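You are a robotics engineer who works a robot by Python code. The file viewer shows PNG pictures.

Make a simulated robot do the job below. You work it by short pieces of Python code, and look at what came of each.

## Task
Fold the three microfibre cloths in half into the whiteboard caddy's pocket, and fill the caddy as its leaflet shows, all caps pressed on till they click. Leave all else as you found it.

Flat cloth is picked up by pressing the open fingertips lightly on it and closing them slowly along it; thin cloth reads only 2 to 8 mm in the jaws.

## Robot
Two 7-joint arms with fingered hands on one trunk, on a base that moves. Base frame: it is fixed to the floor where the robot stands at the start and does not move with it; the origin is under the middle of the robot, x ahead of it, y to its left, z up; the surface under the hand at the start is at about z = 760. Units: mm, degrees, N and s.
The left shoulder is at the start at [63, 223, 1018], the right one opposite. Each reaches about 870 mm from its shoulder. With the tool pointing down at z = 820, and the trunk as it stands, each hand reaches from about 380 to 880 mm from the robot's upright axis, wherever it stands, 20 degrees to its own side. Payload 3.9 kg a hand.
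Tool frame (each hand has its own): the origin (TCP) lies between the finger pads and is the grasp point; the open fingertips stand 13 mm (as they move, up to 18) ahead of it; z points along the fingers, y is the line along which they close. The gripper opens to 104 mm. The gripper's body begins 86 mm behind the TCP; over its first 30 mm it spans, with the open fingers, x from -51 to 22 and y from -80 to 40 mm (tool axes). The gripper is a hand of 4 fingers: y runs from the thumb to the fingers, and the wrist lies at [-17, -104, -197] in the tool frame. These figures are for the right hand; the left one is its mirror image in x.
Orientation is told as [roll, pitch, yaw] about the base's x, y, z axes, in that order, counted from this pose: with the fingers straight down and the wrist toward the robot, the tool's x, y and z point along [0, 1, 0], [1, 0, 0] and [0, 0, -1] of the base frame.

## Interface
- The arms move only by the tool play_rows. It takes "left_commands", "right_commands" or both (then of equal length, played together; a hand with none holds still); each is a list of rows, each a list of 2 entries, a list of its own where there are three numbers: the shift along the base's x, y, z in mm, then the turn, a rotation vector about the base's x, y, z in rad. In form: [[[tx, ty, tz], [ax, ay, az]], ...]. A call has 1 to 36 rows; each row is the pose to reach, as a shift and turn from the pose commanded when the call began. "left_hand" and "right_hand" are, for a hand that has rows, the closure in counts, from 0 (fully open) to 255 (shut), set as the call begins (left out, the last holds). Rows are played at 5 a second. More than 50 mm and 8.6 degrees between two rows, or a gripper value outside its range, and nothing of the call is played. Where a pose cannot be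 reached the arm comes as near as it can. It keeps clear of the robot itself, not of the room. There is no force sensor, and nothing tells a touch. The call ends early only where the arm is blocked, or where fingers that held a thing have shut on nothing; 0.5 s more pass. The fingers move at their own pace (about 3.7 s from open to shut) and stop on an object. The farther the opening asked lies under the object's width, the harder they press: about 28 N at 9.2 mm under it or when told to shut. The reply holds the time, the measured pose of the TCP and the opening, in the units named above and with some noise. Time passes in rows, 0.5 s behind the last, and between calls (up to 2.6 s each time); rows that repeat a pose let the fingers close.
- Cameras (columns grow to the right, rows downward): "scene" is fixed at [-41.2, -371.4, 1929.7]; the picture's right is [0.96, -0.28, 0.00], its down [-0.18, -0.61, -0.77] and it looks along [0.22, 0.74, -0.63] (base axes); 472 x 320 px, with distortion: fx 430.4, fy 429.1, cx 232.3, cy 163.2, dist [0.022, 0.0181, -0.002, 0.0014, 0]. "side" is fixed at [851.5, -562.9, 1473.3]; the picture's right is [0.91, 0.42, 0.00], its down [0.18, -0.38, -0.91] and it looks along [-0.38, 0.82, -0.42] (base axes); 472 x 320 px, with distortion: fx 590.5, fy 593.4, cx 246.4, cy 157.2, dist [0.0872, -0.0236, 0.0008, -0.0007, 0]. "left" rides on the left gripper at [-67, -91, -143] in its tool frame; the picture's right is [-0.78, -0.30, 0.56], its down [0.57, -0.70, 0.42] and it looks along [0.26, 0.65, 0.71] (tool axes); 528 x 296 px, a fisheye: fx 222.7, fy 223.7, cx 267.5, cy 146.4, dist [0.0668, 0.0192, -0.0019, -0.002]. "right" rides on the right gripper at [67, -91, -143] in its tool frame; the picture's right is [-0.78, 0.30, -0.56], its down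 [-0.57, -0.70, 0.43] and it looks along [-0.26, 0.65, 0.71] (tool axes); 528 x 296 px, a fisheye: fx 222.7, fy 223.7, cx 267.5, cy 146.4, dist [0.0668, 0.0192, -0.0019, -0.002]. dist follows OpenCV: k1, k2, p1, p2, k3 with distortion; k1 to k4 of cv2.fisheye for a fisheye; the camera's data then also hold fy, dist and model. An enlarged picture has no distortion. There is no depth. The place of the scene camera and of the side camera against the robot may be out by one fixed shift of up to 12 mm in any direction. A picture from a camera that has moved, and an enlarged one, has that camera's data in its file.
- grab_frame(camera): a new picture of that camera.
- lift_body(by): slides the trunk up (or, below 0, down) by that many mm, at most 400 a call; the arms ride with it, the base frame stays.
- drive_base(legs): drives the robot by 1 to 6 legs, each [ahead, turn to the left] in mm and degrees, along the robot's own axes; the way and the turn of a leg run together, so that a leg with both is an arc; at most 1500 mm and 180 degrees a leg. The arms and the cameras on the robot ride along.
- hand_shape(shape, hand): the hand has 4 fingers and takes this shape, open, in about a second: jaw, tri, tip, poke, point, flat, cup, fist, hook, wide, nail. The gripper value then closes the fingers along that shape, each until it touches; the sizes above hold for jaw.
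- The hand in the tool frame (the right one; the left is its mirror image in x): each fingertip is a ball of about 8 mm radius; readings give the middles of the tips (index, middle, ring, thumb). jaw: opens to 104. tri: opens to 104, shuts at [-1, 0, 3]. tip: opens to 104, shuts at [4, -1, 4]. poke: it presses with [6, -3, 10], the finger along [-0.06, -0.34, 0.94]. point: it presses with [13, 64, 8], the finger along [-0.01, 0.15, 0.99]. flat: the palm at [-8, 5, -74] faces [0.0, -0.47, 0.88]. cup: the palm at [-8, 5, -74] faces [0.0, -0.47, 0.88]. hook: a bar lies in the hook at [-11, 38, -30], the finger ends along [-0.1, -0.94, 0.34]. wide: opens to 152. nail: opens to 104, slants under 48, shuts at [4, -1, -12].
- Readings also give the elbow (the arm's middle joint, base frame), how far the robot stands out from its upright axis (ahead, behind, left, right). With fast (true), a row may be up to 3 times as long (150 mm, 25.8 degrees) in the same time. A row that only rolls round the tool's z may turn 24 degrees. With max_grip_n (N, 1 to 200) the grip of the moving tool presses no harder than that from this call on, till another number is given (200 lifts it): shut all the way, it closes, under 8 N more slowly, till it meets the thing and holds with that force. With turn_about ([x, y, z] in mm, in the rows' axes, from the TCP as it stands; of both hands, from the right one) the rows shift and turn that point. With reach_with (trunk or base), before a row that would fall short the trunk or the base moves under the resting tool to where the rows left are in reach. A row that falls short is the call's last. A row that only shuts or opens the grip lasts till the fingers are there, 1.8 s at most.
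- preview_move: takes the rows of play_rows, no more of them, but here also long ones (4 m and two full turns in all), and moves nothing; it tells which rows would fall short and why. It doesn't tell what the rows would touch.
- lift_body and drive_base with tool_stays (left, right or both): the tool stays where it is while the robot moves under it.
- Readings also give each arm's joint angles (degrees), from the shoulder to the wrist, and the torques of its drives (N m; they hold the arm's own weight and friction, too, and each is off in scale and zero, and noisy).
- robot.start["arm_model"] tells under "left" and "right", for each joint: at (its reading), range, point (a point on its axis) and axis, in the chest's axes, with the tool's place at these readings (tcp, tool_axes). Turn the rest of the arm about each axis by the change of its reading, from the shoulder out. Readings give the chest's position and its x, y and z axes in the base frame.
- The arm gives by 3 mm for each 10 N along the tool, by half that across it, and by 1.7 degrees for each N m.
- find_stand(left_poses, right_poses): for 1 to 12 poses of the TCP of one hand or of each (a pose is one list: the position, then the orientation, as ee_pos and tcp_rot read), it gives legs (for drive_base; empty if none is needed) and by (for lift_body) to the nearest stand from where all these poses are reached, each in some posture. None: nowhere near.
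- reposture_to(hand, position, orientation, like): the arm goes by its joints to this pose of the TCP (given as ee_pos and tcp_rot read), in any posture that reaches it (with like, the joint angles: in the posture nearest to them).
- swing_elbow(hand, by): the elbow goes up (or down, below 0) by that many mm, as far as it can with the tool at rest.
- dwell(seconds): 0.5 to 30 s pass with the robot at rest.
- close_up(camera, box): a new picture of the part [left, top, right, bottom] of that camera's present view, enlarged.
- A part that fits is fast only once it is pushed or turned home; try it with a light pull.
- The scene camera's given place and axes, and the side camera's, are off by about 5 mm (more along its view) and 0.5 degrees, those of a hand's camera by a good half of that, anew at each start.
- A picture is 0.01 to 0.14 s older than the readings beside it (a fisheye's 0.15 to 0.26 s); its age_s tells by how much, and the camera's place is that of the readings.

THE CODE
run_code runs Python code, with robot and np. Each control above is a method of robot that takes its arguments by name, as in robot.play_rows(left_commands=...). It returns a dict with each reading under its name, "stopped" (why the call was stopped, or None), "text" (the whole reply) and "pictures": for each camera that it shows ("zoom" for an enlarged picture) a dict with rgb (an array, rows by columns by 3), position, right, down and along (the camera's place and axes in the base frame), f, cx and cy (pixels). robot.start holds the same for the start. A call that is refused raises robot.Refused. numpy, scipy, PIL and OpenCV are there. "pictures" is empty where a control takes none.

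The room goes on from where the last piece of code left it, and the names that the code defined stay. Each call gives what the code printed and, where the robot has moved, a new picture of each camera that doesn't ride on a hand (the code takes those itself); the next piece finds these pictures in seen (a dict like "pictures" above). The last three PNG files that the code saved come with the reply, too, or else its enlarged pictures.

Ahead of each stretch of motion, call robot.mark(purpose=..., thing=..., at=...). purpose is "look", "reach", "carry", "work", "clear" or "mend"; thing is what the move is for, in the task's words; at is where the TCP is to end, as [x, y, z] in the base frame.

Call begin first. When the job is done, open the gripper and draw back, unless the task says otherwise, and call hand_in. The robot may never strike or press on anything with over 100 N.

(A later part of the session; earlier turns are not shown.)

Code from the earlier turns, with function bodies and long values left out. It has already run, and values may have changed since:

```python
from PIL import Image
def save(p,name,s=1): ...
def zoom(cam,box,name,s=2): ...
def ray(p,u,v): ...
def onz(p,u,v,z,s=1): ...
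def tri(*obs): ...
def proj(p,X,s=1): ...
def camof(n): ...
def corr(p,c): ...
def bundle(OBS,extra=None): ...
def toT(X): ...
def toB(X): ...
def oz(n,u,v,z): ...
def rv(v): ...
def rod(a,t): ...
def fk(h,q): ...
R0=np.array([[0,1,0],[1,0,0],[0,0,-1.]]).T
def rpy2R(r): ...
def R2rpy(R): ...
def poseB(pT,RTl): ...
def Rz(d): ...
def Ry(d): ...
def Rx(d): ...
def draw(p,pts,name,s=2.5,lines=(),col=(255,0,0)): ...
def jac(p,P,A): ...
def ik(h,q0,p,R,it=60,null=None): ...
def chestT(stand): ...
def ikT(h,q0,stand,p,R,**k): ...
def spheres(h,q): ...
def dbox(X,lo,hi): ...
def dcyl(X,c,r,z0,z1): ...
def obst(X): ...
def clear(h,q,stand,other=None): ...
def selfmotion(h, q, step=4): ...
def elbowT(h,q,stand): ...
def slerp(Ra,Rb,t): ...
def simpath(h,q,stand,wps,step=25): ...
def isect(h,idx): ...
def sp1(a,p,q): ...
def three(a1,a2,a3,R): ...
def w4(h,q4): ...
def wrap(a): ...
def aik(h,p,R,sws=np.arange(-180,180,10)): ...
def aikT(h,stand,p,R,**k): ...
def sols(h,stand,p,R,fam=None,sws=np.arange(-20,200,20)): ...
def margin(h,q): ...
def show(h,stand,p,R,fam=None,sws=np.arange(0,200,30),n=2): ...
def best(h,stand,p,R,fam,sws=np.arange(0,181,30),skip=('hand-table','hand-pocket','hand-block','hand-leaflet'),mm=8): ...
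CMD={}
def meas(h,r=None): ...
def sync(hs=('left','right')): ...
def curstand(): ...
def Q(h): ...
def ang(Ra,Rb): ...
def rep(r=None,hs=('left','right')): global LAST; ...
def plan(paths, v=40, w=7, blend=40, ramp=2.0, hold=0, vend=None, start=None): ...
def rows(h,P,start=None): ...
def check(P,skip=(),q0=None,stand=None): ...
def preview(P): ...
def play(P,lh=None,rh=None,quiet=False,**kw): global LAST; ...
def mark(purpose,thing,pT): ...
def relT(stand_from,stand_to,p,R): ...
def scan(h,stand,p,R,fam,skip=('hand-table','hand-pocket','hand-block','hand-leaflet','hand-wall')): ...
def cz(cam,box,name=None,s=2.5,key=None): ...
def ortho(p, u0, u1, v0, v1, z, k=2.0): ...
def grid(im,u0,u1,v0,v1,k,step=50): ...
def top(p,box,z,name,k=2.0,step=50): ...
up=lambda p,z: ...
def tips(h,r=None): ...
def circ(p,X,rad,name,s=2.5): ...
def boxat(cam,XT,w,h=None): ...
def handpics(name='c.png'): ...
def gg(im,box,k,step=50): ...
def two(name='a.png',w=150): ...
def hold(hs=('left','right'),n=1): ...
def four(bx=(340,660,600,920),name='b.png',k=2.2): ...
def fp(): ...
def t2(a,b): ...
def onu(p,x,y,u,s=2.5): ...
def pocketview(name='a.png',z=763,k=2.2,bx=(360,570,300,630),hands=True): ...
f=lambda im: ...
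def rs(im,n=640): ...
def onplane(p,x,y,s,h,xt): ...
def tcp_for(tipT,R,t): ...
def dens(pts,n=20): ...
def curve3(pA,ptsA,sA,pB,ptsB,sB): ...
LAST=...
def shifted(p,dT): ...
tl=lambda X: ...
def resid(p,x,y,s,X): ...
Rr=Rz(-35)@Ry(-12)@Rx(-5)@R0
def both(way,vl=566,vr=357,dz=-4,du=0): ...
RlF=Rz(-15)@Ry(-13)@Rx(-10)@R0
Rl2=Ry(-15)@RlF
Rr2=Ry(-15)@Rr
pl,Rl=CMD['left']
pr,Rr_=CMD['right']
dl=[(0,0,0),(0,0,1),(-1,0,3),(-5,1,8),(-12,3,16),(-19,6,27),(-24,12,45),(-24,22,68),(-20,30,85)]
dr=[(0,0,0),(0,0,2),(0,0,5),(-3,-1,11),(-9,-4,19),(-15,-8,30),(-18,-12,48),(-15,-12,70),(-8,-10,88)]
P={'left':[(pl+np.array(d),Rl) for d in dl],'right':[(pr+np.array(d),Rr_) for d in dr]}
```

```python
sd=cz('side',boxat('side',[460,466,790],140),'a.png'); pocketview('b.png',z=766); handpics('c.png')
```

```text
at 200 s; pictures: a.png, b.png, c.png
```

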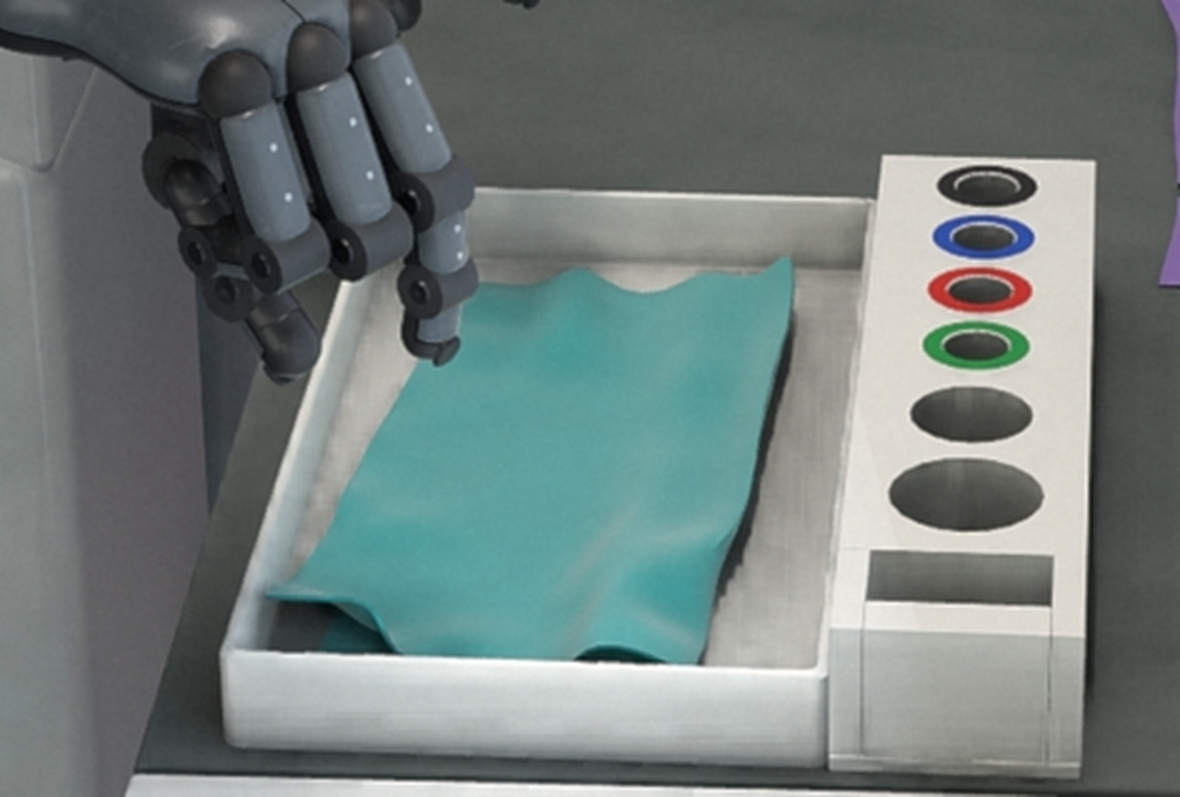

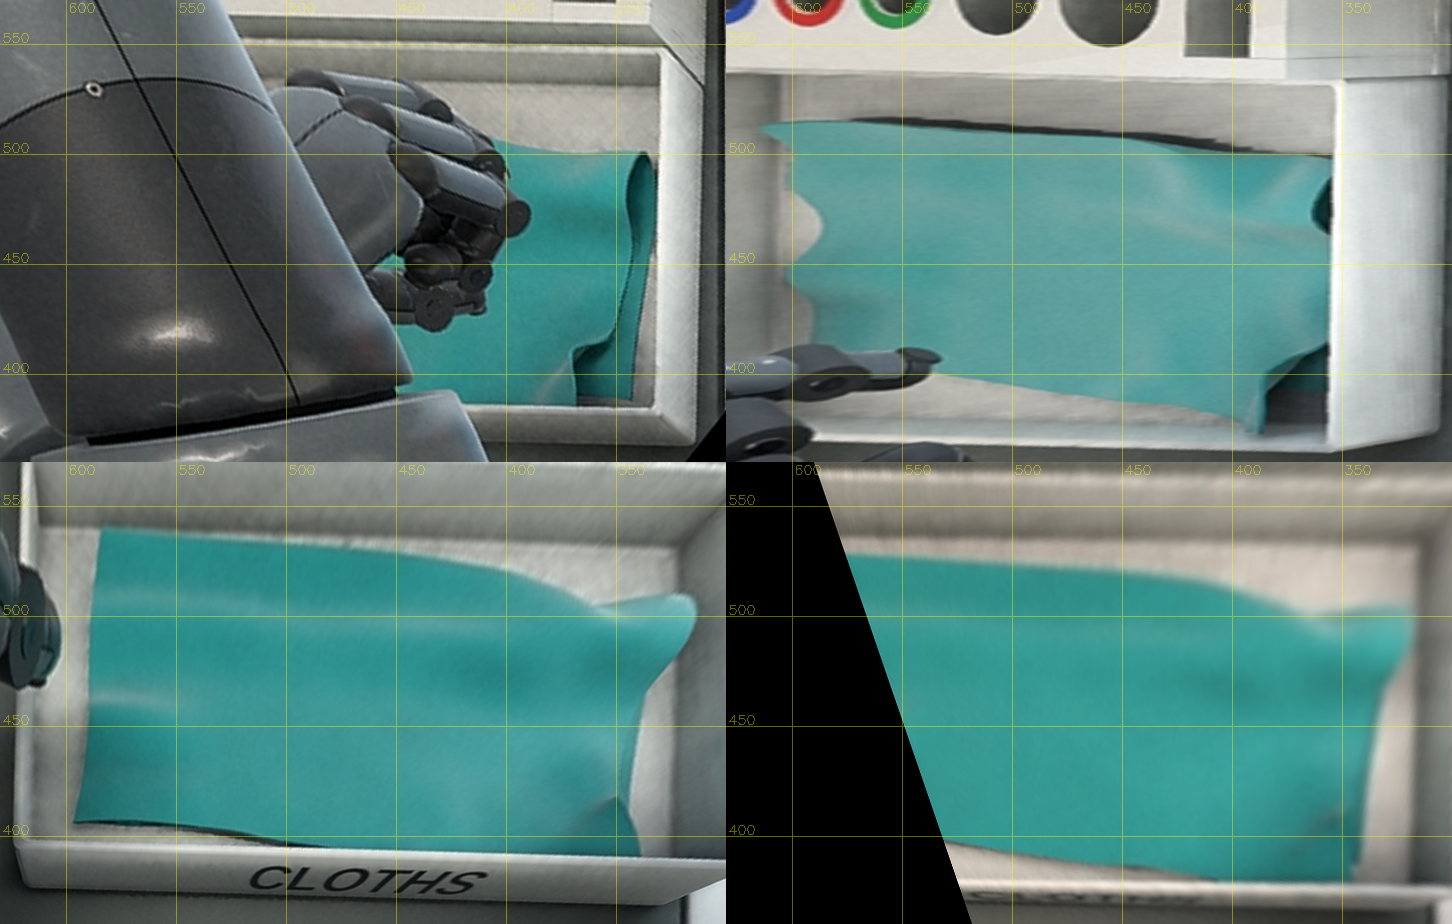

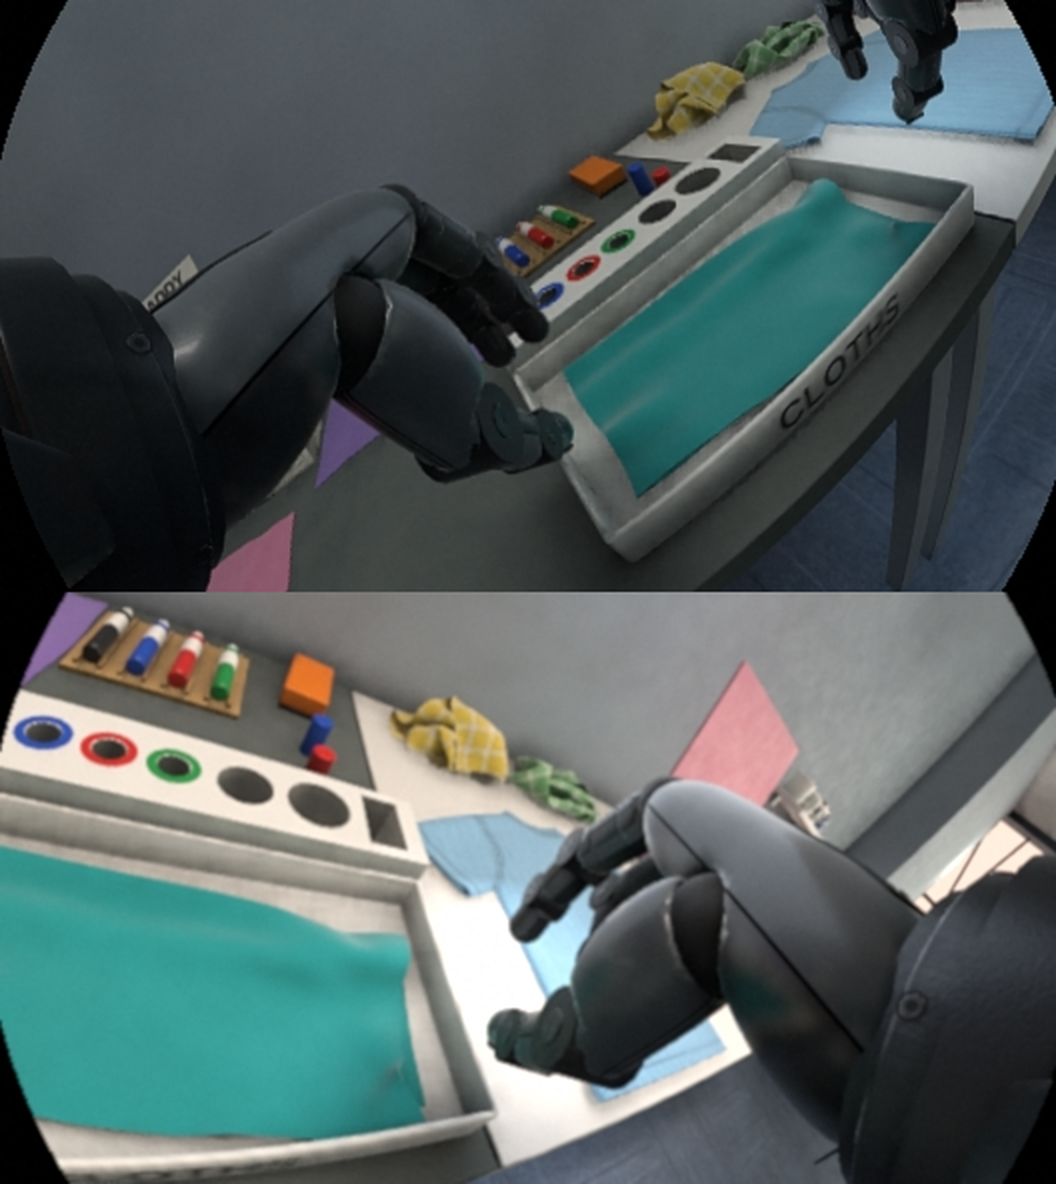

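```python
bx=(340,700,860,1280)
c=[505,1030,759]
scp=cz('scene',boxat('scene',c,110)); sdp=cz('side',boxat('side',c,120))
A=ortho(scp,*bx,759,2.0); B=ortho(sdp,*bx,759,2.0)
Image.fromarray(np.hstack([gg(A,bx,2.0),gg(B,bx,2.0)])).save('a.png')
sd=cz('side',boxat('side',[560,466,802],90),'b.png')
```

```text
at 200 s; pictures: a.png, b.png
```

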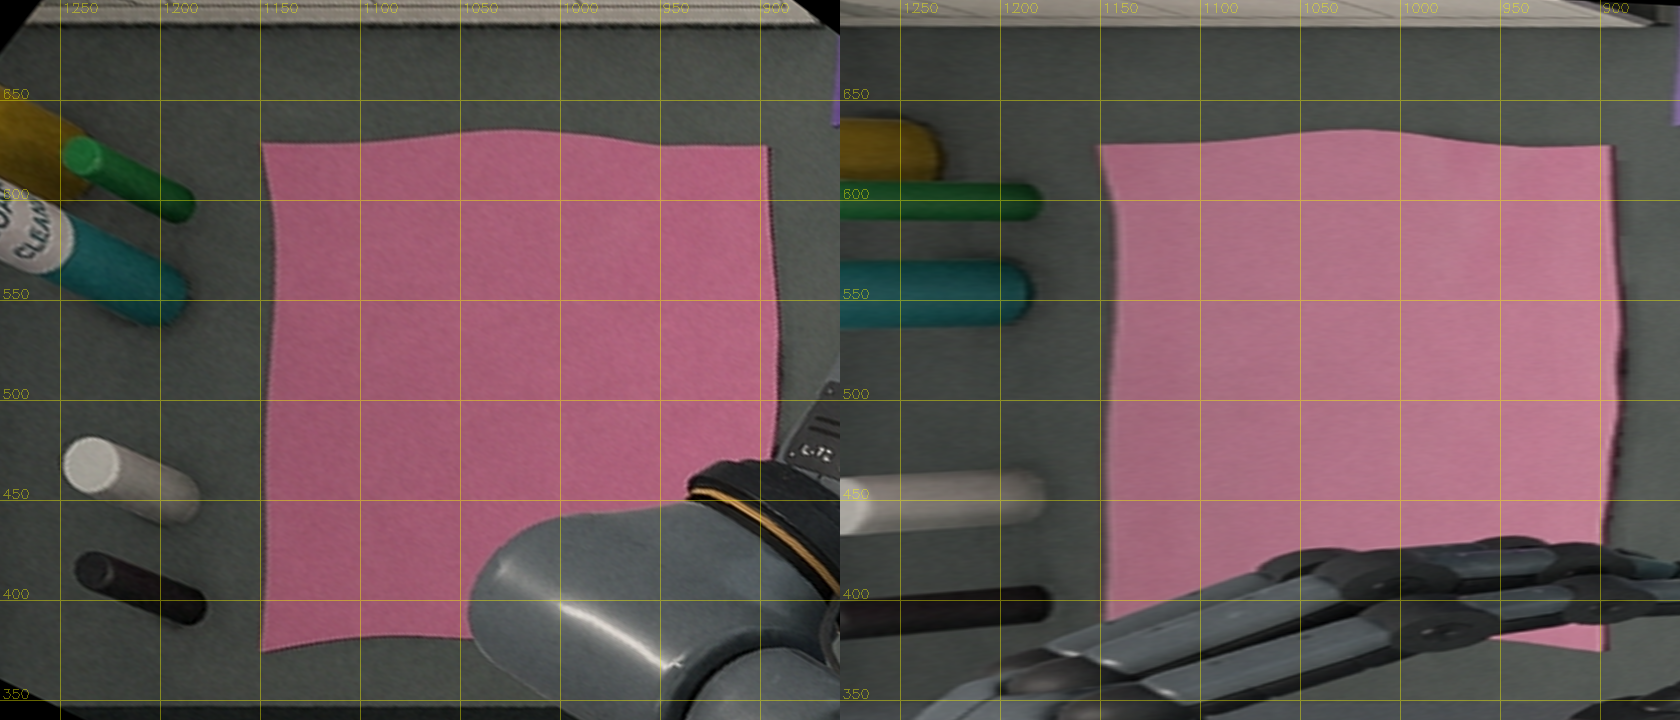

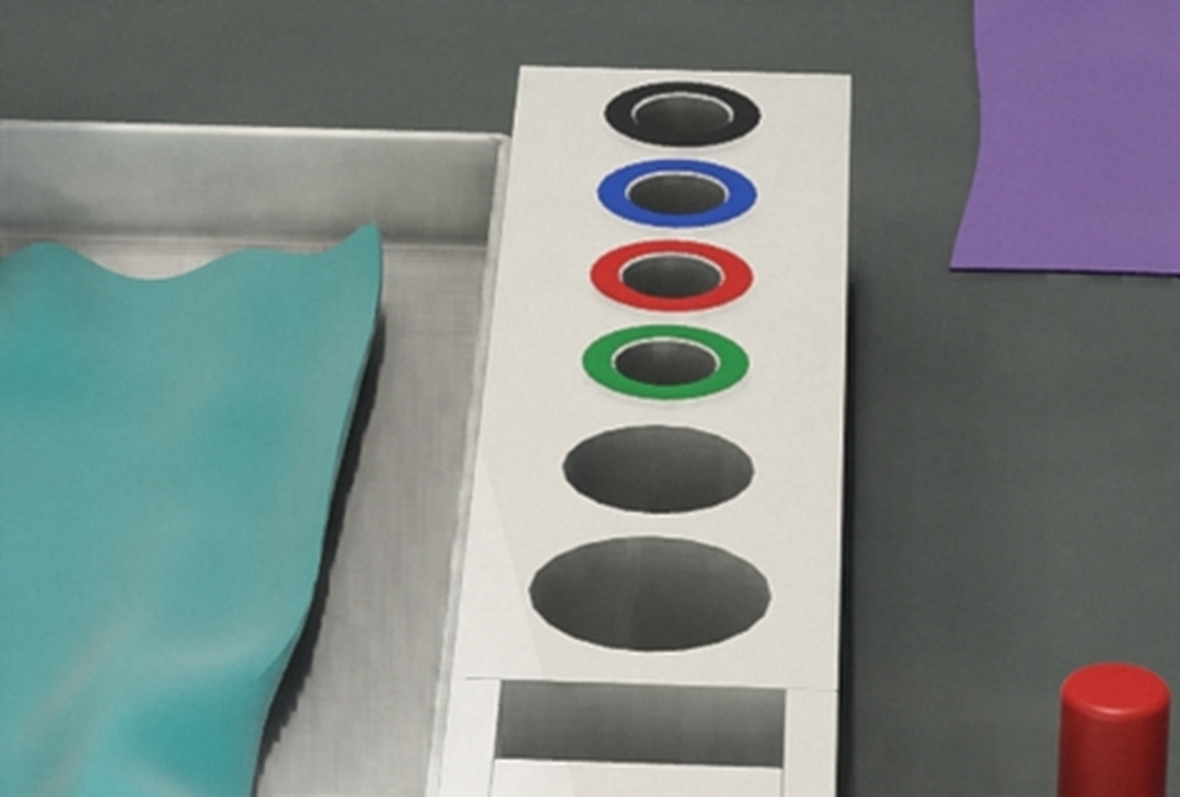

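```python
for yaw in (0,10,20):
    RS=Rz(yaw)@Ry(0.3)@Rx(-0.7)@R0
    P=plan({'left':[([460,760,860],slerp(CMD['left'][1],RS,0.6)),([502,925,815],RS),([502,932,770],RS,12)]},v=40); print(yaw); q=check(P); preview(P)
    P2=plan({'left':[([497,680,770],RS)]},start={'left':P['left'][-1]}); check(P2,q0=q)
```

```text
0
  sim left rows 14 err 0.0 margin 16 q [ 46.  47. -43.  62.  70. -48.  -8.] el [  72.  830. 1019.] [(33, 'elbow-disp', 4), (38, 'fore-disp', 10), (47, 'elbow-jug', 6), (72, 'hand-table', 13)]
  preview: every row is in reach
  sim left rows 8 err 0.0 margin 48 q [ 38.  40. -51.  96.  34. -58.  37.] el [ 59. 802. 967.] [(44, 'fore-disp', 0), (55, 'elbow-disp', 2), (67, 'elbow-jug', 1), (72, 'hand-table', 0)]
10
  sim left rows 14 err 0.0 margin 16 q [ 43.  47. -41.  66.  58. -48.   9.] el [  63.  828. 1007.] [(37, 'elbow-disp', 5), (44, 'fore-disp', 9), (53, 'elbow-jug', 6), (72, 'hand-table', 13)]
  preview: every row is in reach
  sim left rows 8 err 0.0 margin 48 q [ 36.  37. -49.  96.  26. -64.  47.] el [ 59. 789. 952.] [(52, 'fore-disp', 0), (59, 'elbow-disp', 1), (72, 'elbow-jug', 0), (72, 'hand-table', 0)]
20
  sim left rows 14 err 0.0 margin 16 q [ 41.  45. -39.  68.  46. -51.  24.] el [ 60. 822. 995.] [(44, 'elbow-disp', 5), (53, 'fore-disp', 9), (61, 'elbow-jug', 6), (72, 'hand-table', 13)]
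  preview: every row is in reach
  sim left rows 8 err 0.0 margin 45 q [ 35.  33. -48.  95.  18. -70.  56.] el [ 63. 774. 940.] [(62, 'fore-disp', 0), (67, 'elbow-disp', 1), (72, 'hand-pocket', 7), (72, 'hand-table', 0)]
at 200 s; pictures: scene, side
```

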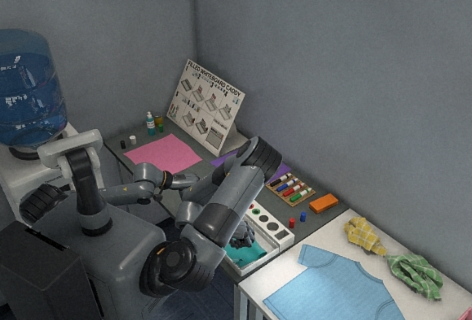

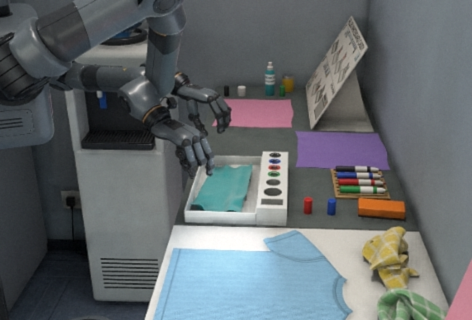

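```python
RS=Rz(10)@Ry(-0.3)@Rx(-1)@R0
mark('reach','pink cloth',[501,933,769])
P=plan({'left':[([460,760,855],slerp(CMD['left'][1],RS,0.6)),([501,922,812],RS),([501,933,777],RS,12)]},v=38); q=check(P); print(len(P['left']))
play(P,lh=0); fp(); print(np.array([toT(t) for t in tips('left')]))
c=[501,940,765]
sd=cz('side',boxat('side',c,70),'a.png'); lc=cz('left',boxat('left',c,230,230),'b.png',s=2)
```

```text
sim left rows 14 err 0.0 margin 16 q [ 43.  48. -41.  67.  58. -48.  10.] el [  59.  831. 1009.] [(38, 'elbow-disp', 5), (43, 'fore-disp', 10), (54, 'elbow-jug', 7), (79, 'hand-table', 13)]
14
t 203.2 stopped: None stand [ -56.7  361.2   21.1 1131.6]
  NOTE ["left joints allow a turn about the tool's z of: [40.0, -90.0]"]
  left [500.9 931.8 776.9] rpy [-0.7 -0.2 10. ] err [-0.1 -1.2 -0.1] 0.3 w 100.4 q [ 43.  47. -40.  68.  57. -49.  10.] el [  59.  830. 1007.] [(46, 'fore-disp'), (70, 'elbow-jug')]
left [[-12.7, 58.0, 3.8], [11.1, 59.2, 3.7], [35.1, 61.0, 0.7], [0.2, -59.9, 0.5]]
right [[8.3, 21.8, 4.2], [-11.2, -2.5, -46.3], [-30.5, -6.6, -54.6], [-0.2, -24.0, 2.7]]
[[560.3 929.3 773.5]
 [557.3 953.  773.3]
 [554.9 976.9 776. ]
 [441.9 921.6 776.2]]
at 203 s; pictures: scene, side, a.png, b.png
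```

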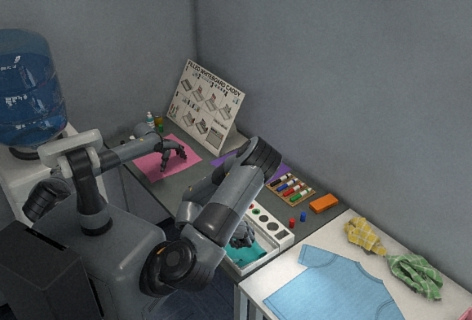

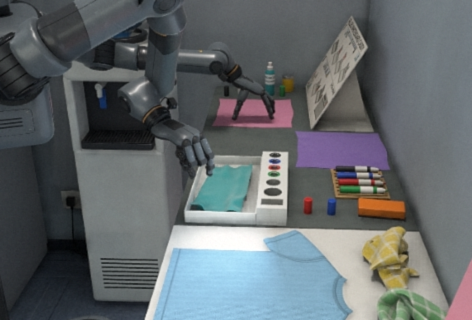

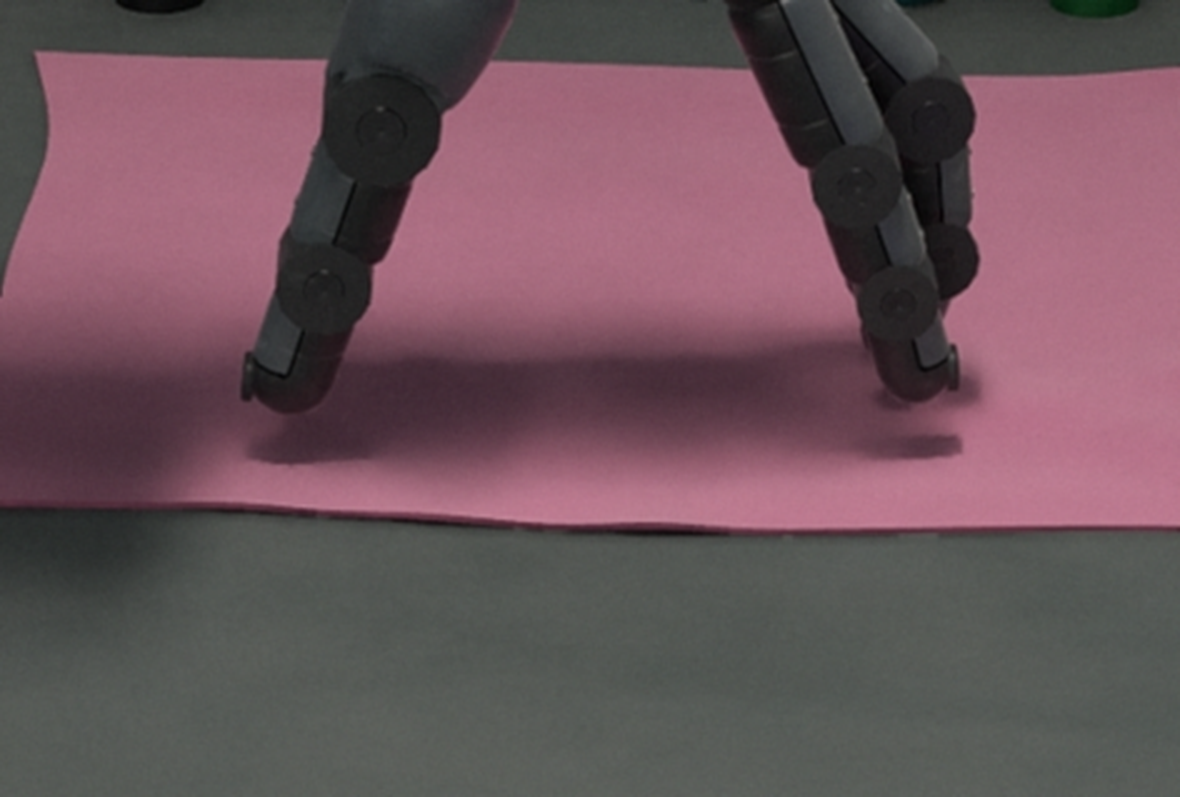

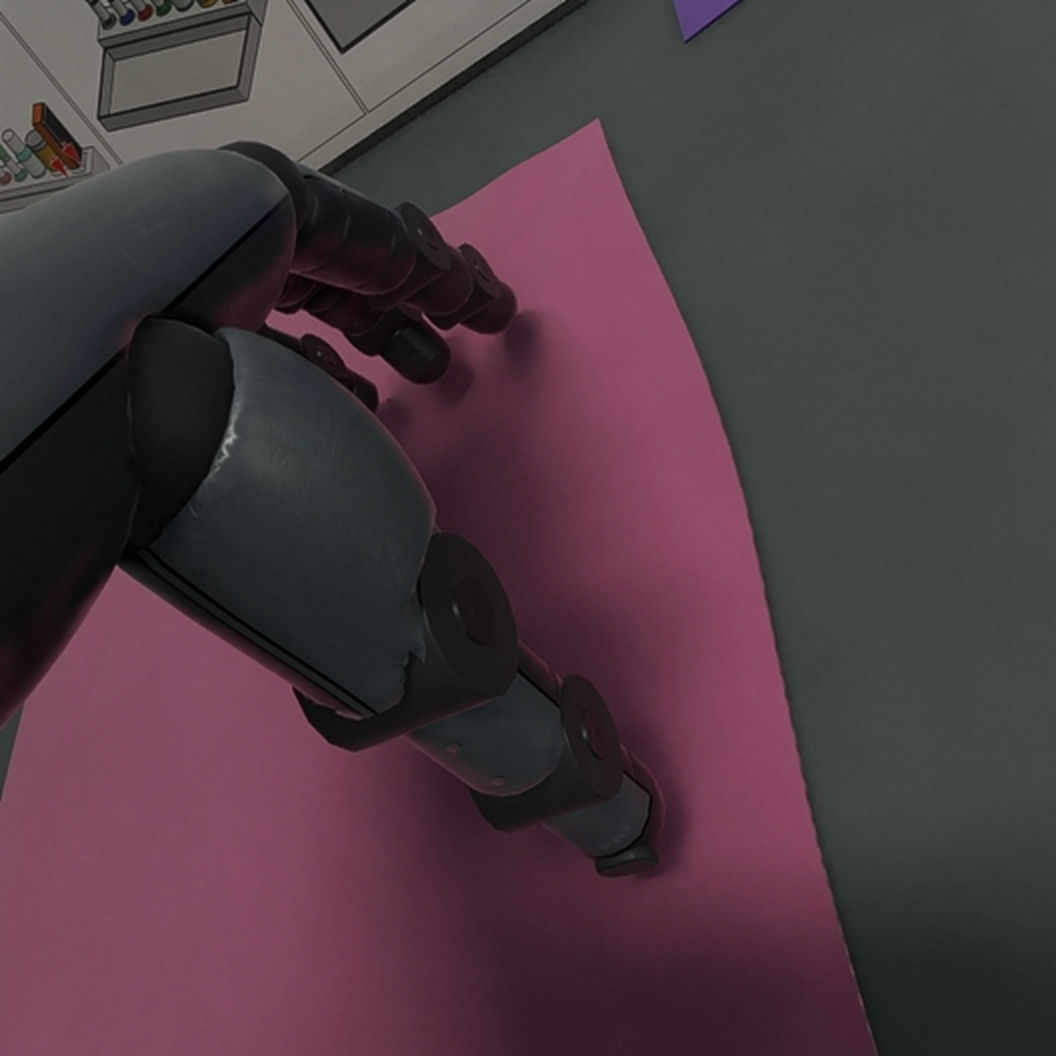

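```python
P={'left':[(np.array([501,933,z]),RS) for z in (773,769.5,767.5)]}
t0=np.array(LAST['left_joint_torques']) if 'left_joint_torques' in LAST else None
print([k for k in LAST if k.startswith('left')])
play(P); fp(); print(np.array([toT(t) for t in tips('left')]))
c=[501,940,765]
sd=cz('side',boxat('side',c,70),'a.png')
```

```text
['left_ee_pos', 'left_tcp_rot', 'left_width', 'left_shape', 'left_fingertips', 'left_joint angles', 'left_joint torques', 'left_elbow', "left joints allow a turn about the tool's z of"]
t 204.0 stopped: None stand [ -57.1  360.9   21.1 1131.6]
  NOTE ["left joints allow a turn about the tool's z of: [30.0, -90.0]"]
  left [501.4 932.1 768.9] rpy [-0.7 -0.4 10. ] err [ 0.4 -0.9  1.4] 0.3 w 100.2 q [ 43.  47. -40.  67.  57. -48.   9.] el [  61.  828. 1005.] [(47, 'fore-disp'), (71, 'hand-table')]
left [[-12.7, 58.0, 3.8], [11.1, 59.2, 3.7], [35.1, 61.0, 0.7], [0.2, -59.9, 0.5]]
right [[8.3, 21.8, 4.2], [-11.2, -2.5, -46.3], [-30.5, -6.6, -54.6], [-0.2, -24.0, 2.7]]
[[560.8 929.7 765.7]
 [557.8 953.3 765.5]
 [555.4 977.3 768.2]
 [442.4 921.9 768. ]]
at 204 s; pictures: scene, side, a.png
```

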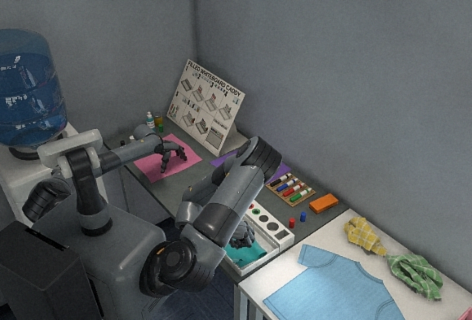

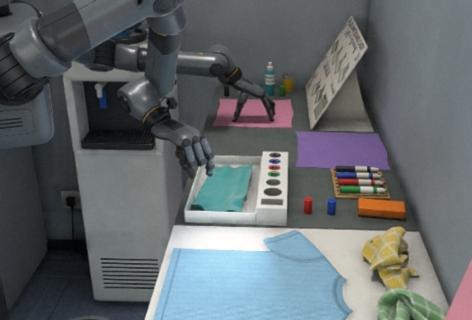

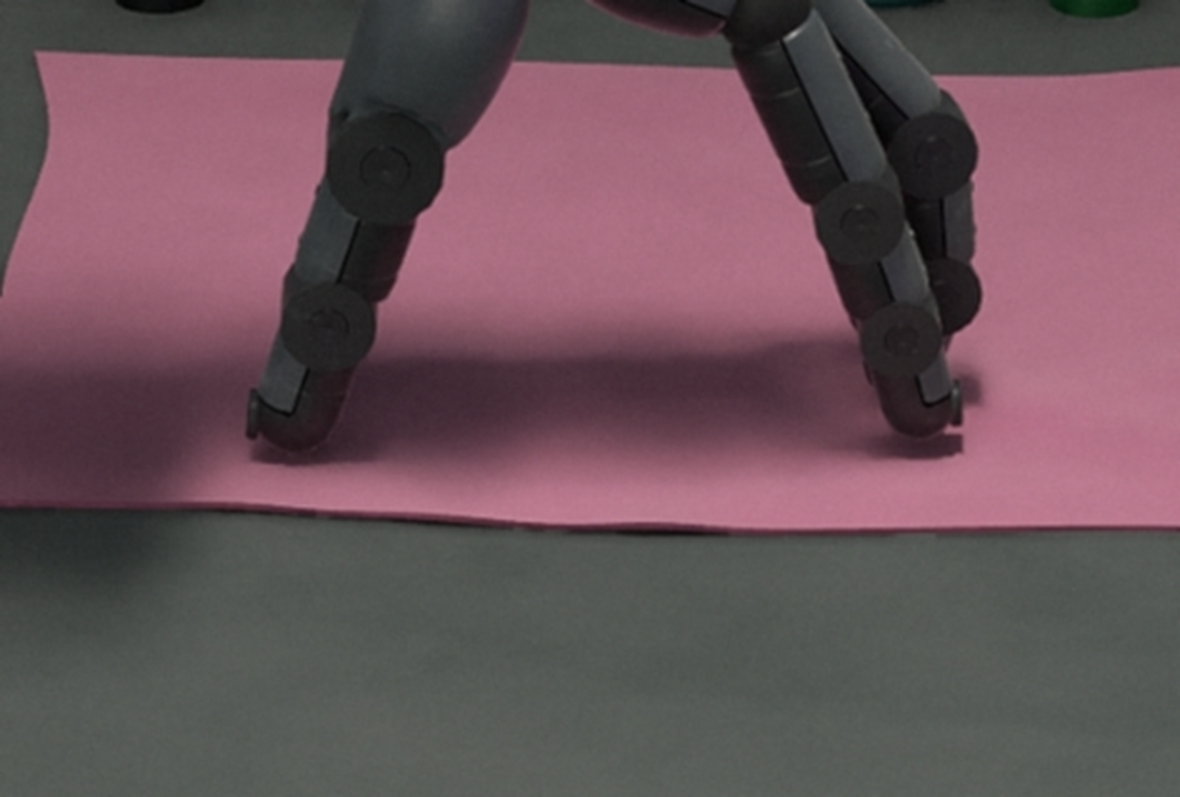

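```python
RS=Rz(10)@Ry(0.15)@Rx(-1)@R0
mark('carry','pink cloth: slide it into reach of both hands',[496,680,769])
P=plan({'left':[([500,888,767.8],RS)]},v=12); play(P)
def flatview(bx,name='a.png',k=1.8,z=759,w=130):
    c=[(bx[0]+bx[1])/2,(bx[2]+bx[3])/2,z]
    A=ortho(cz('scene',boxat('scene',c,w)),*bx,z,k); B=ortho(cz('side',boxat('side',c,w+10)),*bx,z,k)
    Image.fromarray(np.hstack([gg(A,bx,k),gg(B,bx,k)])).save(name)
flatview((340,700,780,1200))
sd=cz('side',boxat('side',[501,900,765],100),'b.png')
```

```text
t 205.7 stopped: None stand [ -57.1  361.    21.1 1131.5]
  NOTE ["left joints allow a turn about the tool's z of: [50.0, -100.0]"]
  left [500.6 887.7 769.5] rpy [-0.7 -0.3 10.3] err [ 0.6 -0.3  1.7] 0.6 w 101.2 q [ 39.  47. -41.  76.  49. -50.  19.] el [ 48. 827. 993.] [(60, 'elbow-disp'), (71, 'hand-table')]
at 206 s; pictures: scene, side, a.png, b.png
```

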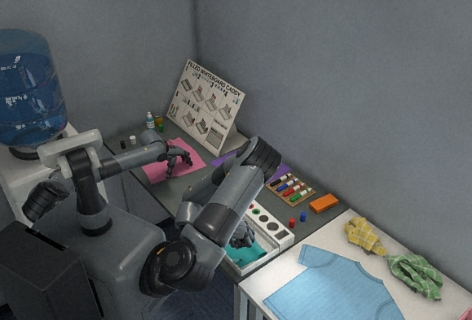

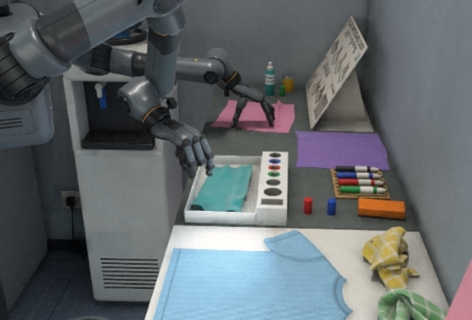

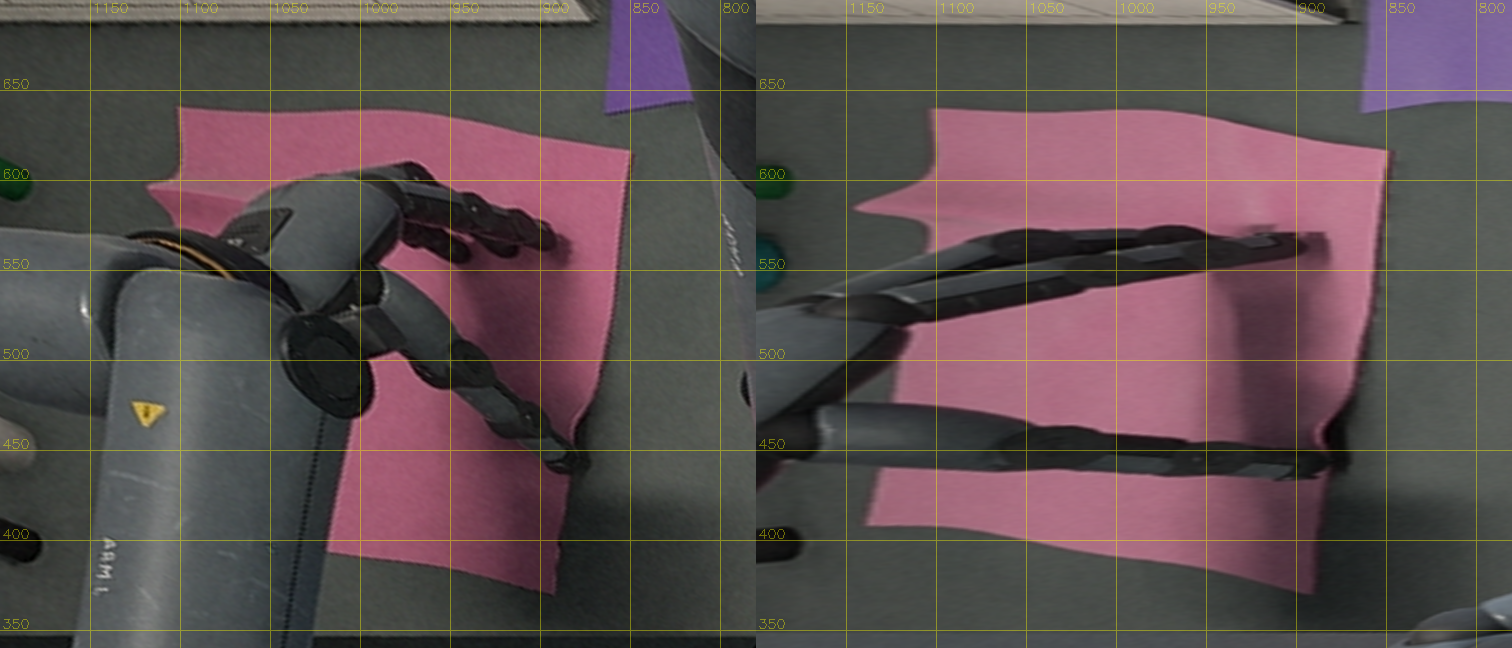

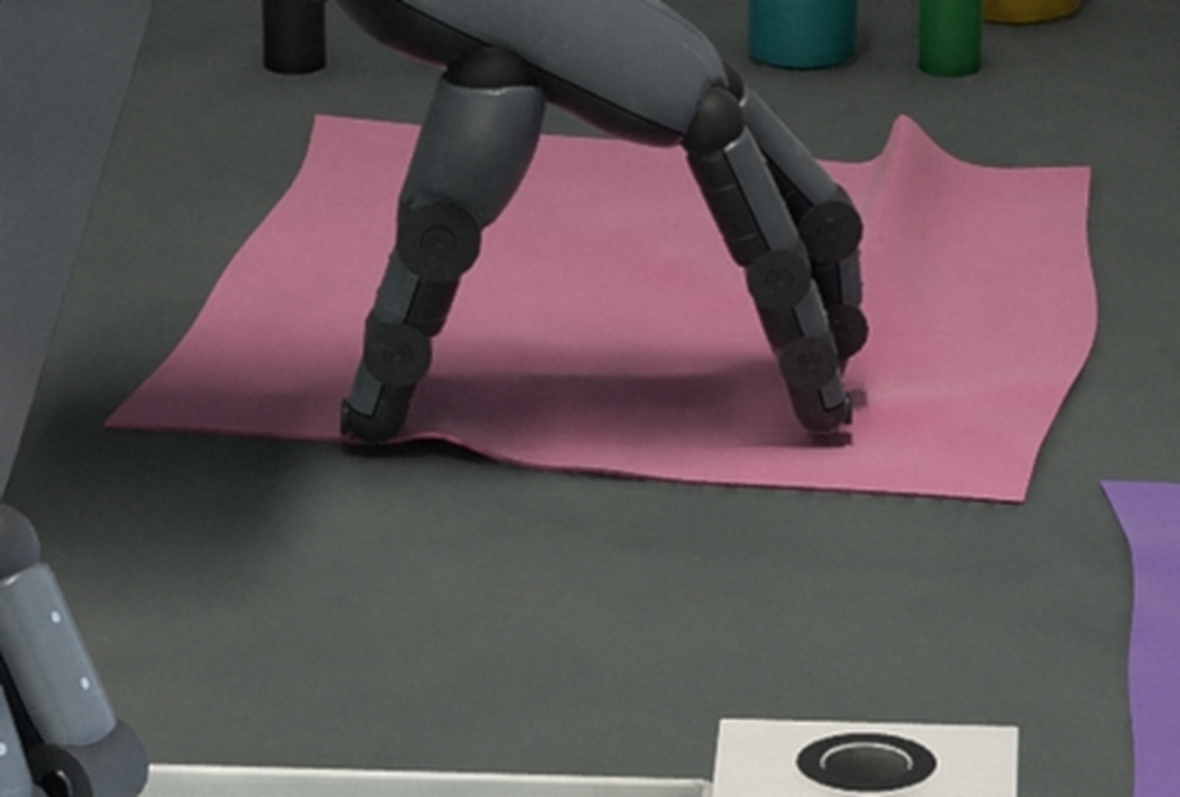

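```python
mark('mend','pink cloth: set the thumb on too',[498,912,769])
RS0=Rz(-2)@Ry(-1.25)@Rx(-1)@R0
P={'left':[(np.array([500,889,774.]),slerp(RS,RS0,0.2)),(np.array([499,902,778.]),slerp(RS,RS0,0.6)),(np.array([498,911,774.]),RS0),(np.array([498,912,769.5]),RS0),(np.array([498,912,767.3]),RS0)]}
play(P); print(np.array([toT(t) for t in tips('left')]))
```

```text
t 206.8 stopped: None stand [ -56.8  360.8   21.1 1131.8]
  NOTE ["left joints allow a turn about the tool's z of: [30.0, -110.0]"]
  left [498.3 911.1 769. ] rpy [-0.8 -1.4 -2. ] err [ 0.3 -0.9  1.7] 0.2 w 101.5 q [ 42.  48. -40.  68.  68. -47.  -6.] el [  56.  833. 1009.] [(43, 'fore-disp'), (68, 'elbow-jug')]
[[555.9 896.3 766.8]
 [557.9 919.6 765.3]
 [560.5 944.  769.3]
 [438.5 913.4 767. ]]
at 207 s; pictures: scene, side
```

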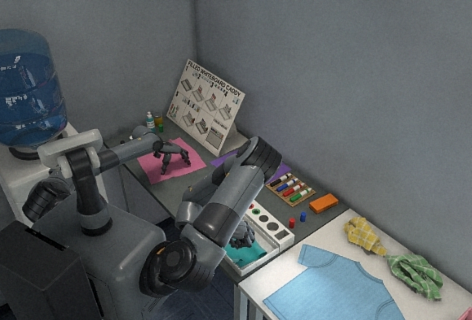

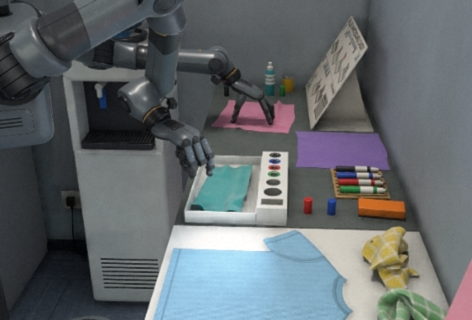

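```python
mark('carry','pink cloth: slide it into reach of both hands',[494,690,769])
RS1=Rz(-2)@Ry(-1.8)@Rx(-1)@R0; RS2=Rz(8)@Ry(-1.8)@Rx(-1)@R0
P=plan({'left':[([498,908,767.3],RS1),([496,862,767.3],RS2)]},v=12,blend=3); play(P)
flatview((340,700,760,1180))
sd=cz('side',boxat('side',[501,880,765],100),'b.png')
```

```text
t 208.5 stopped: None stand [ -56.9  361.1   21.1 1131.8]
  NOTE ["left joints allow a turn about the tool's z of: [60.0, -110.0]"]
  left [496.4 860.7 768.4] rpy [-0.9 -1.5  8. ] err [ 0.4 -1.3  1.1] 0.3 w 93.7 q [ 37.  48. -42.  81.  47. -49.  22.] el [ 37. 829. 988.] [(58, 'elbow-disp'), (70, 'hand-table')]
at 209 s; pictures: scene, side, a.png, b.png
```

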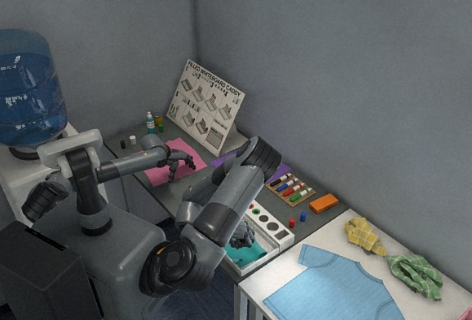

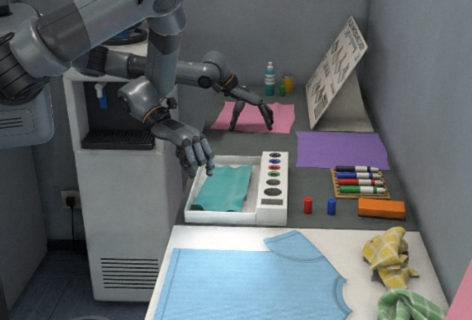

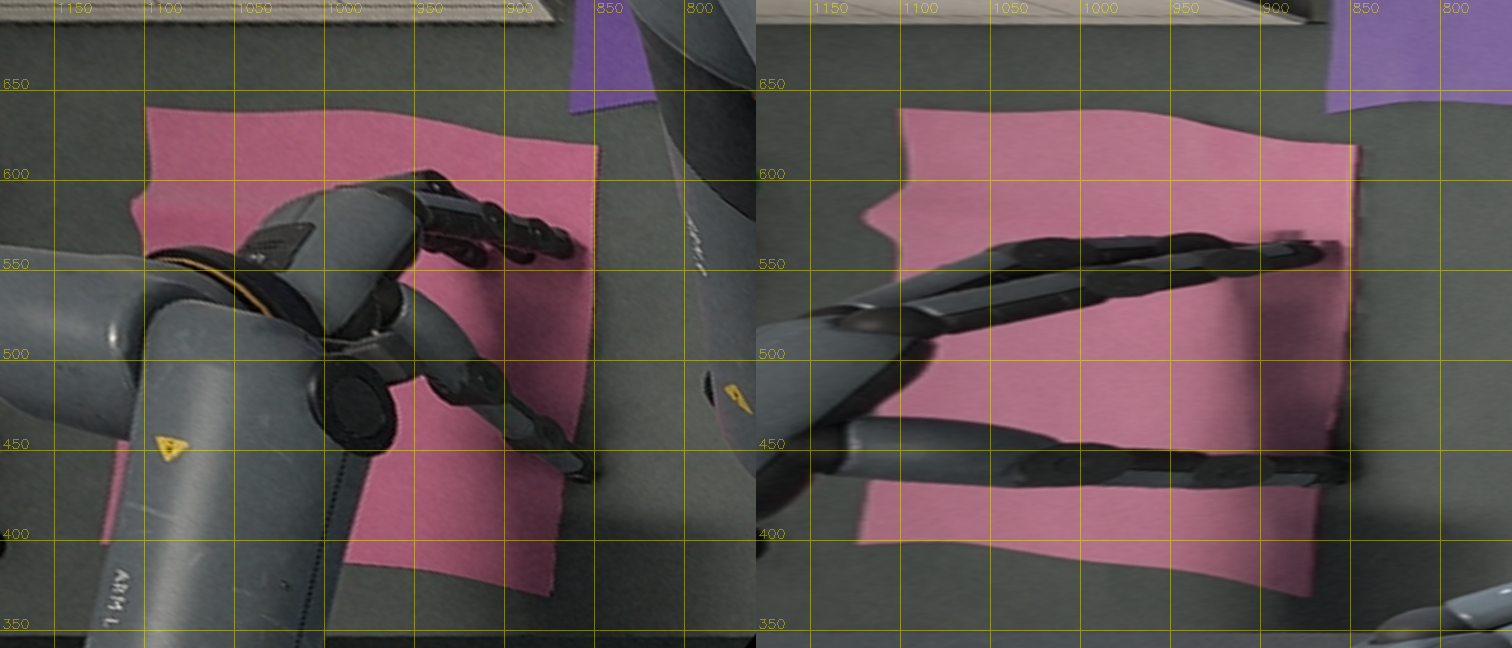

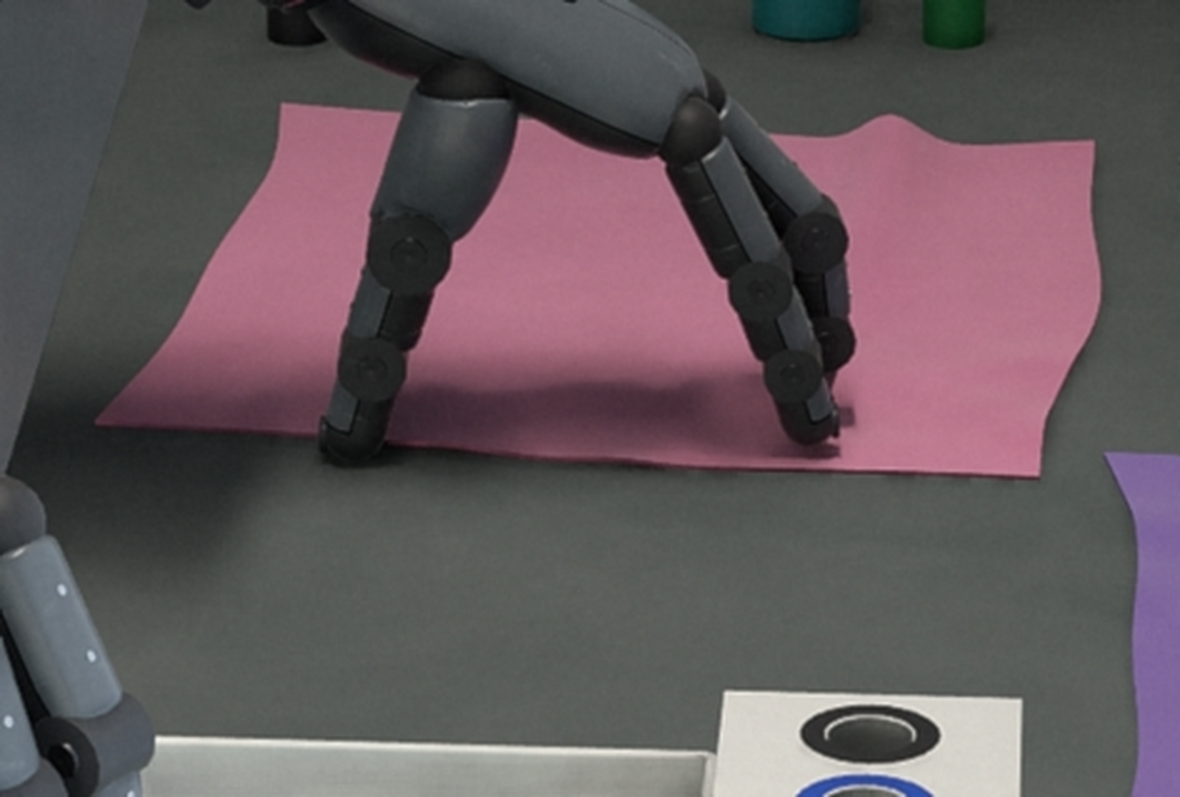

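```python
fp()
mark('mend','pink cloth: set all fingertips on it',[500,930,769])
RS0=Rz(3)@Ry(-1.05)@Rx(-0.5)@R0
P={'left':[(np.array([496,863,775.]),slerp(RS2,RS0,0.2)),(np.array([497,885,781.]),slerp(RS2,RS0,0.5)),(np.array([499,915,780.]),slerp(RS2,RS0,0.9)),(np.array([500,929,774.]),RS0),(np.array([500,930,769]),RS0),(np.array([500,930,766.3]),RS0)]}
check(P); play(P); fp(); print(np.array([toT(t) for t in tips('left')]))
```

```text
left [[-12.7, 58.0, 3.8], [11.1, 60.4, 3.6], [35.1, 61.0, 0.7], [-2.0, -60.8, 0.5]]
right [[8.3, 21.8, 4.2], [-11.2, -2.5, -46.3], [-30.5, -6.6, -54.6], [-0.2, -24.0, 2.7]]
  sim left rows 6 err 0.1 margin 62 q [ 43.  47. -41.  65.  65. -46.  -2.] el [  61.  830. 1010.] [(40, 'fore-disp', 3), (53, 'elbow-disp', 1), (65, 'elbow-jug', 1), (68, 'hand-table', 5)]
t 210.4 stopped: None stand [ -57.1  360.6   21.1 1131.9]
  NOTE ["left joints allow a turn about the tool's z of: [30.0, -100.0]"]
  left [500.7 928.5 768.7] rpy [-0.4 -1.1  3.1] err [ 0.7 -1.5  2.4] 0.2 w 101.5 q [ 43.  47. -40.  66.  64. -47.  -1.] el [  61.  829. 1009.] [(43, 'fore-disp'), (70, 'hand-table')]
left [[-12.7, 58.0, 3.8], [11.1, 60.4, 3.6], [35.1, 61.0, 0.7], [-0.5, -60.9, 1.0]]
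right [[8.3, 21.8, 4.2], [-11.2, -2.5, -46.3], [-30.5, -6.6, -54.6], [-0.2, -24.0, 2.7]]
[[559.4 919.  766.1]
 [560.5 942.9 766.2]
 [559.7 966.9 768.9]
 [439.9 924.8 766.5]]
at 210 s; pictures: scene, side
```

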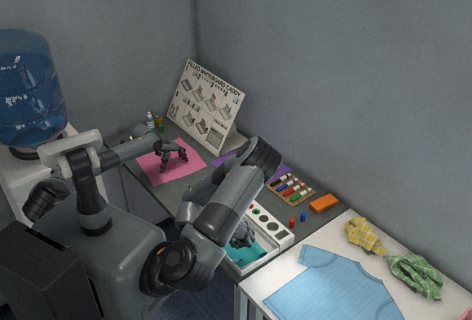

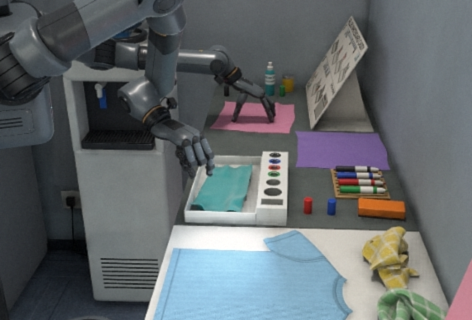

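```python
mark('carry','pink cloth: slide it into reach of both hands',[494,700,769])
RS2=Rz(7)@Ry(-1.05)@Rx(-0.5)@R0
P=plan({'left':[([496,860,766.6],RS2)]},v=11); play(P)
flatview((340,700,720,1140))
```

```text
t 212.4 stopped: None stand [ -57.   361.1   21.1 1131.7]
  NOTE ["left joints allow a turn about the tool's z of: [60.0, -110.0]"]
  left [496.4 861.1 769.1] rpy [ 0.  -1.2  7. ] err [0.4 1.1 2.5] 0.5 w 94.5 q [ 38.  48. -43.  81.  48. -49.  21.] el [ 38. 831. 993.] [(56, 'elbow-disp'), (69, 'elbow-jug')]
at 212 s; pictures: scene, side, a.png
```

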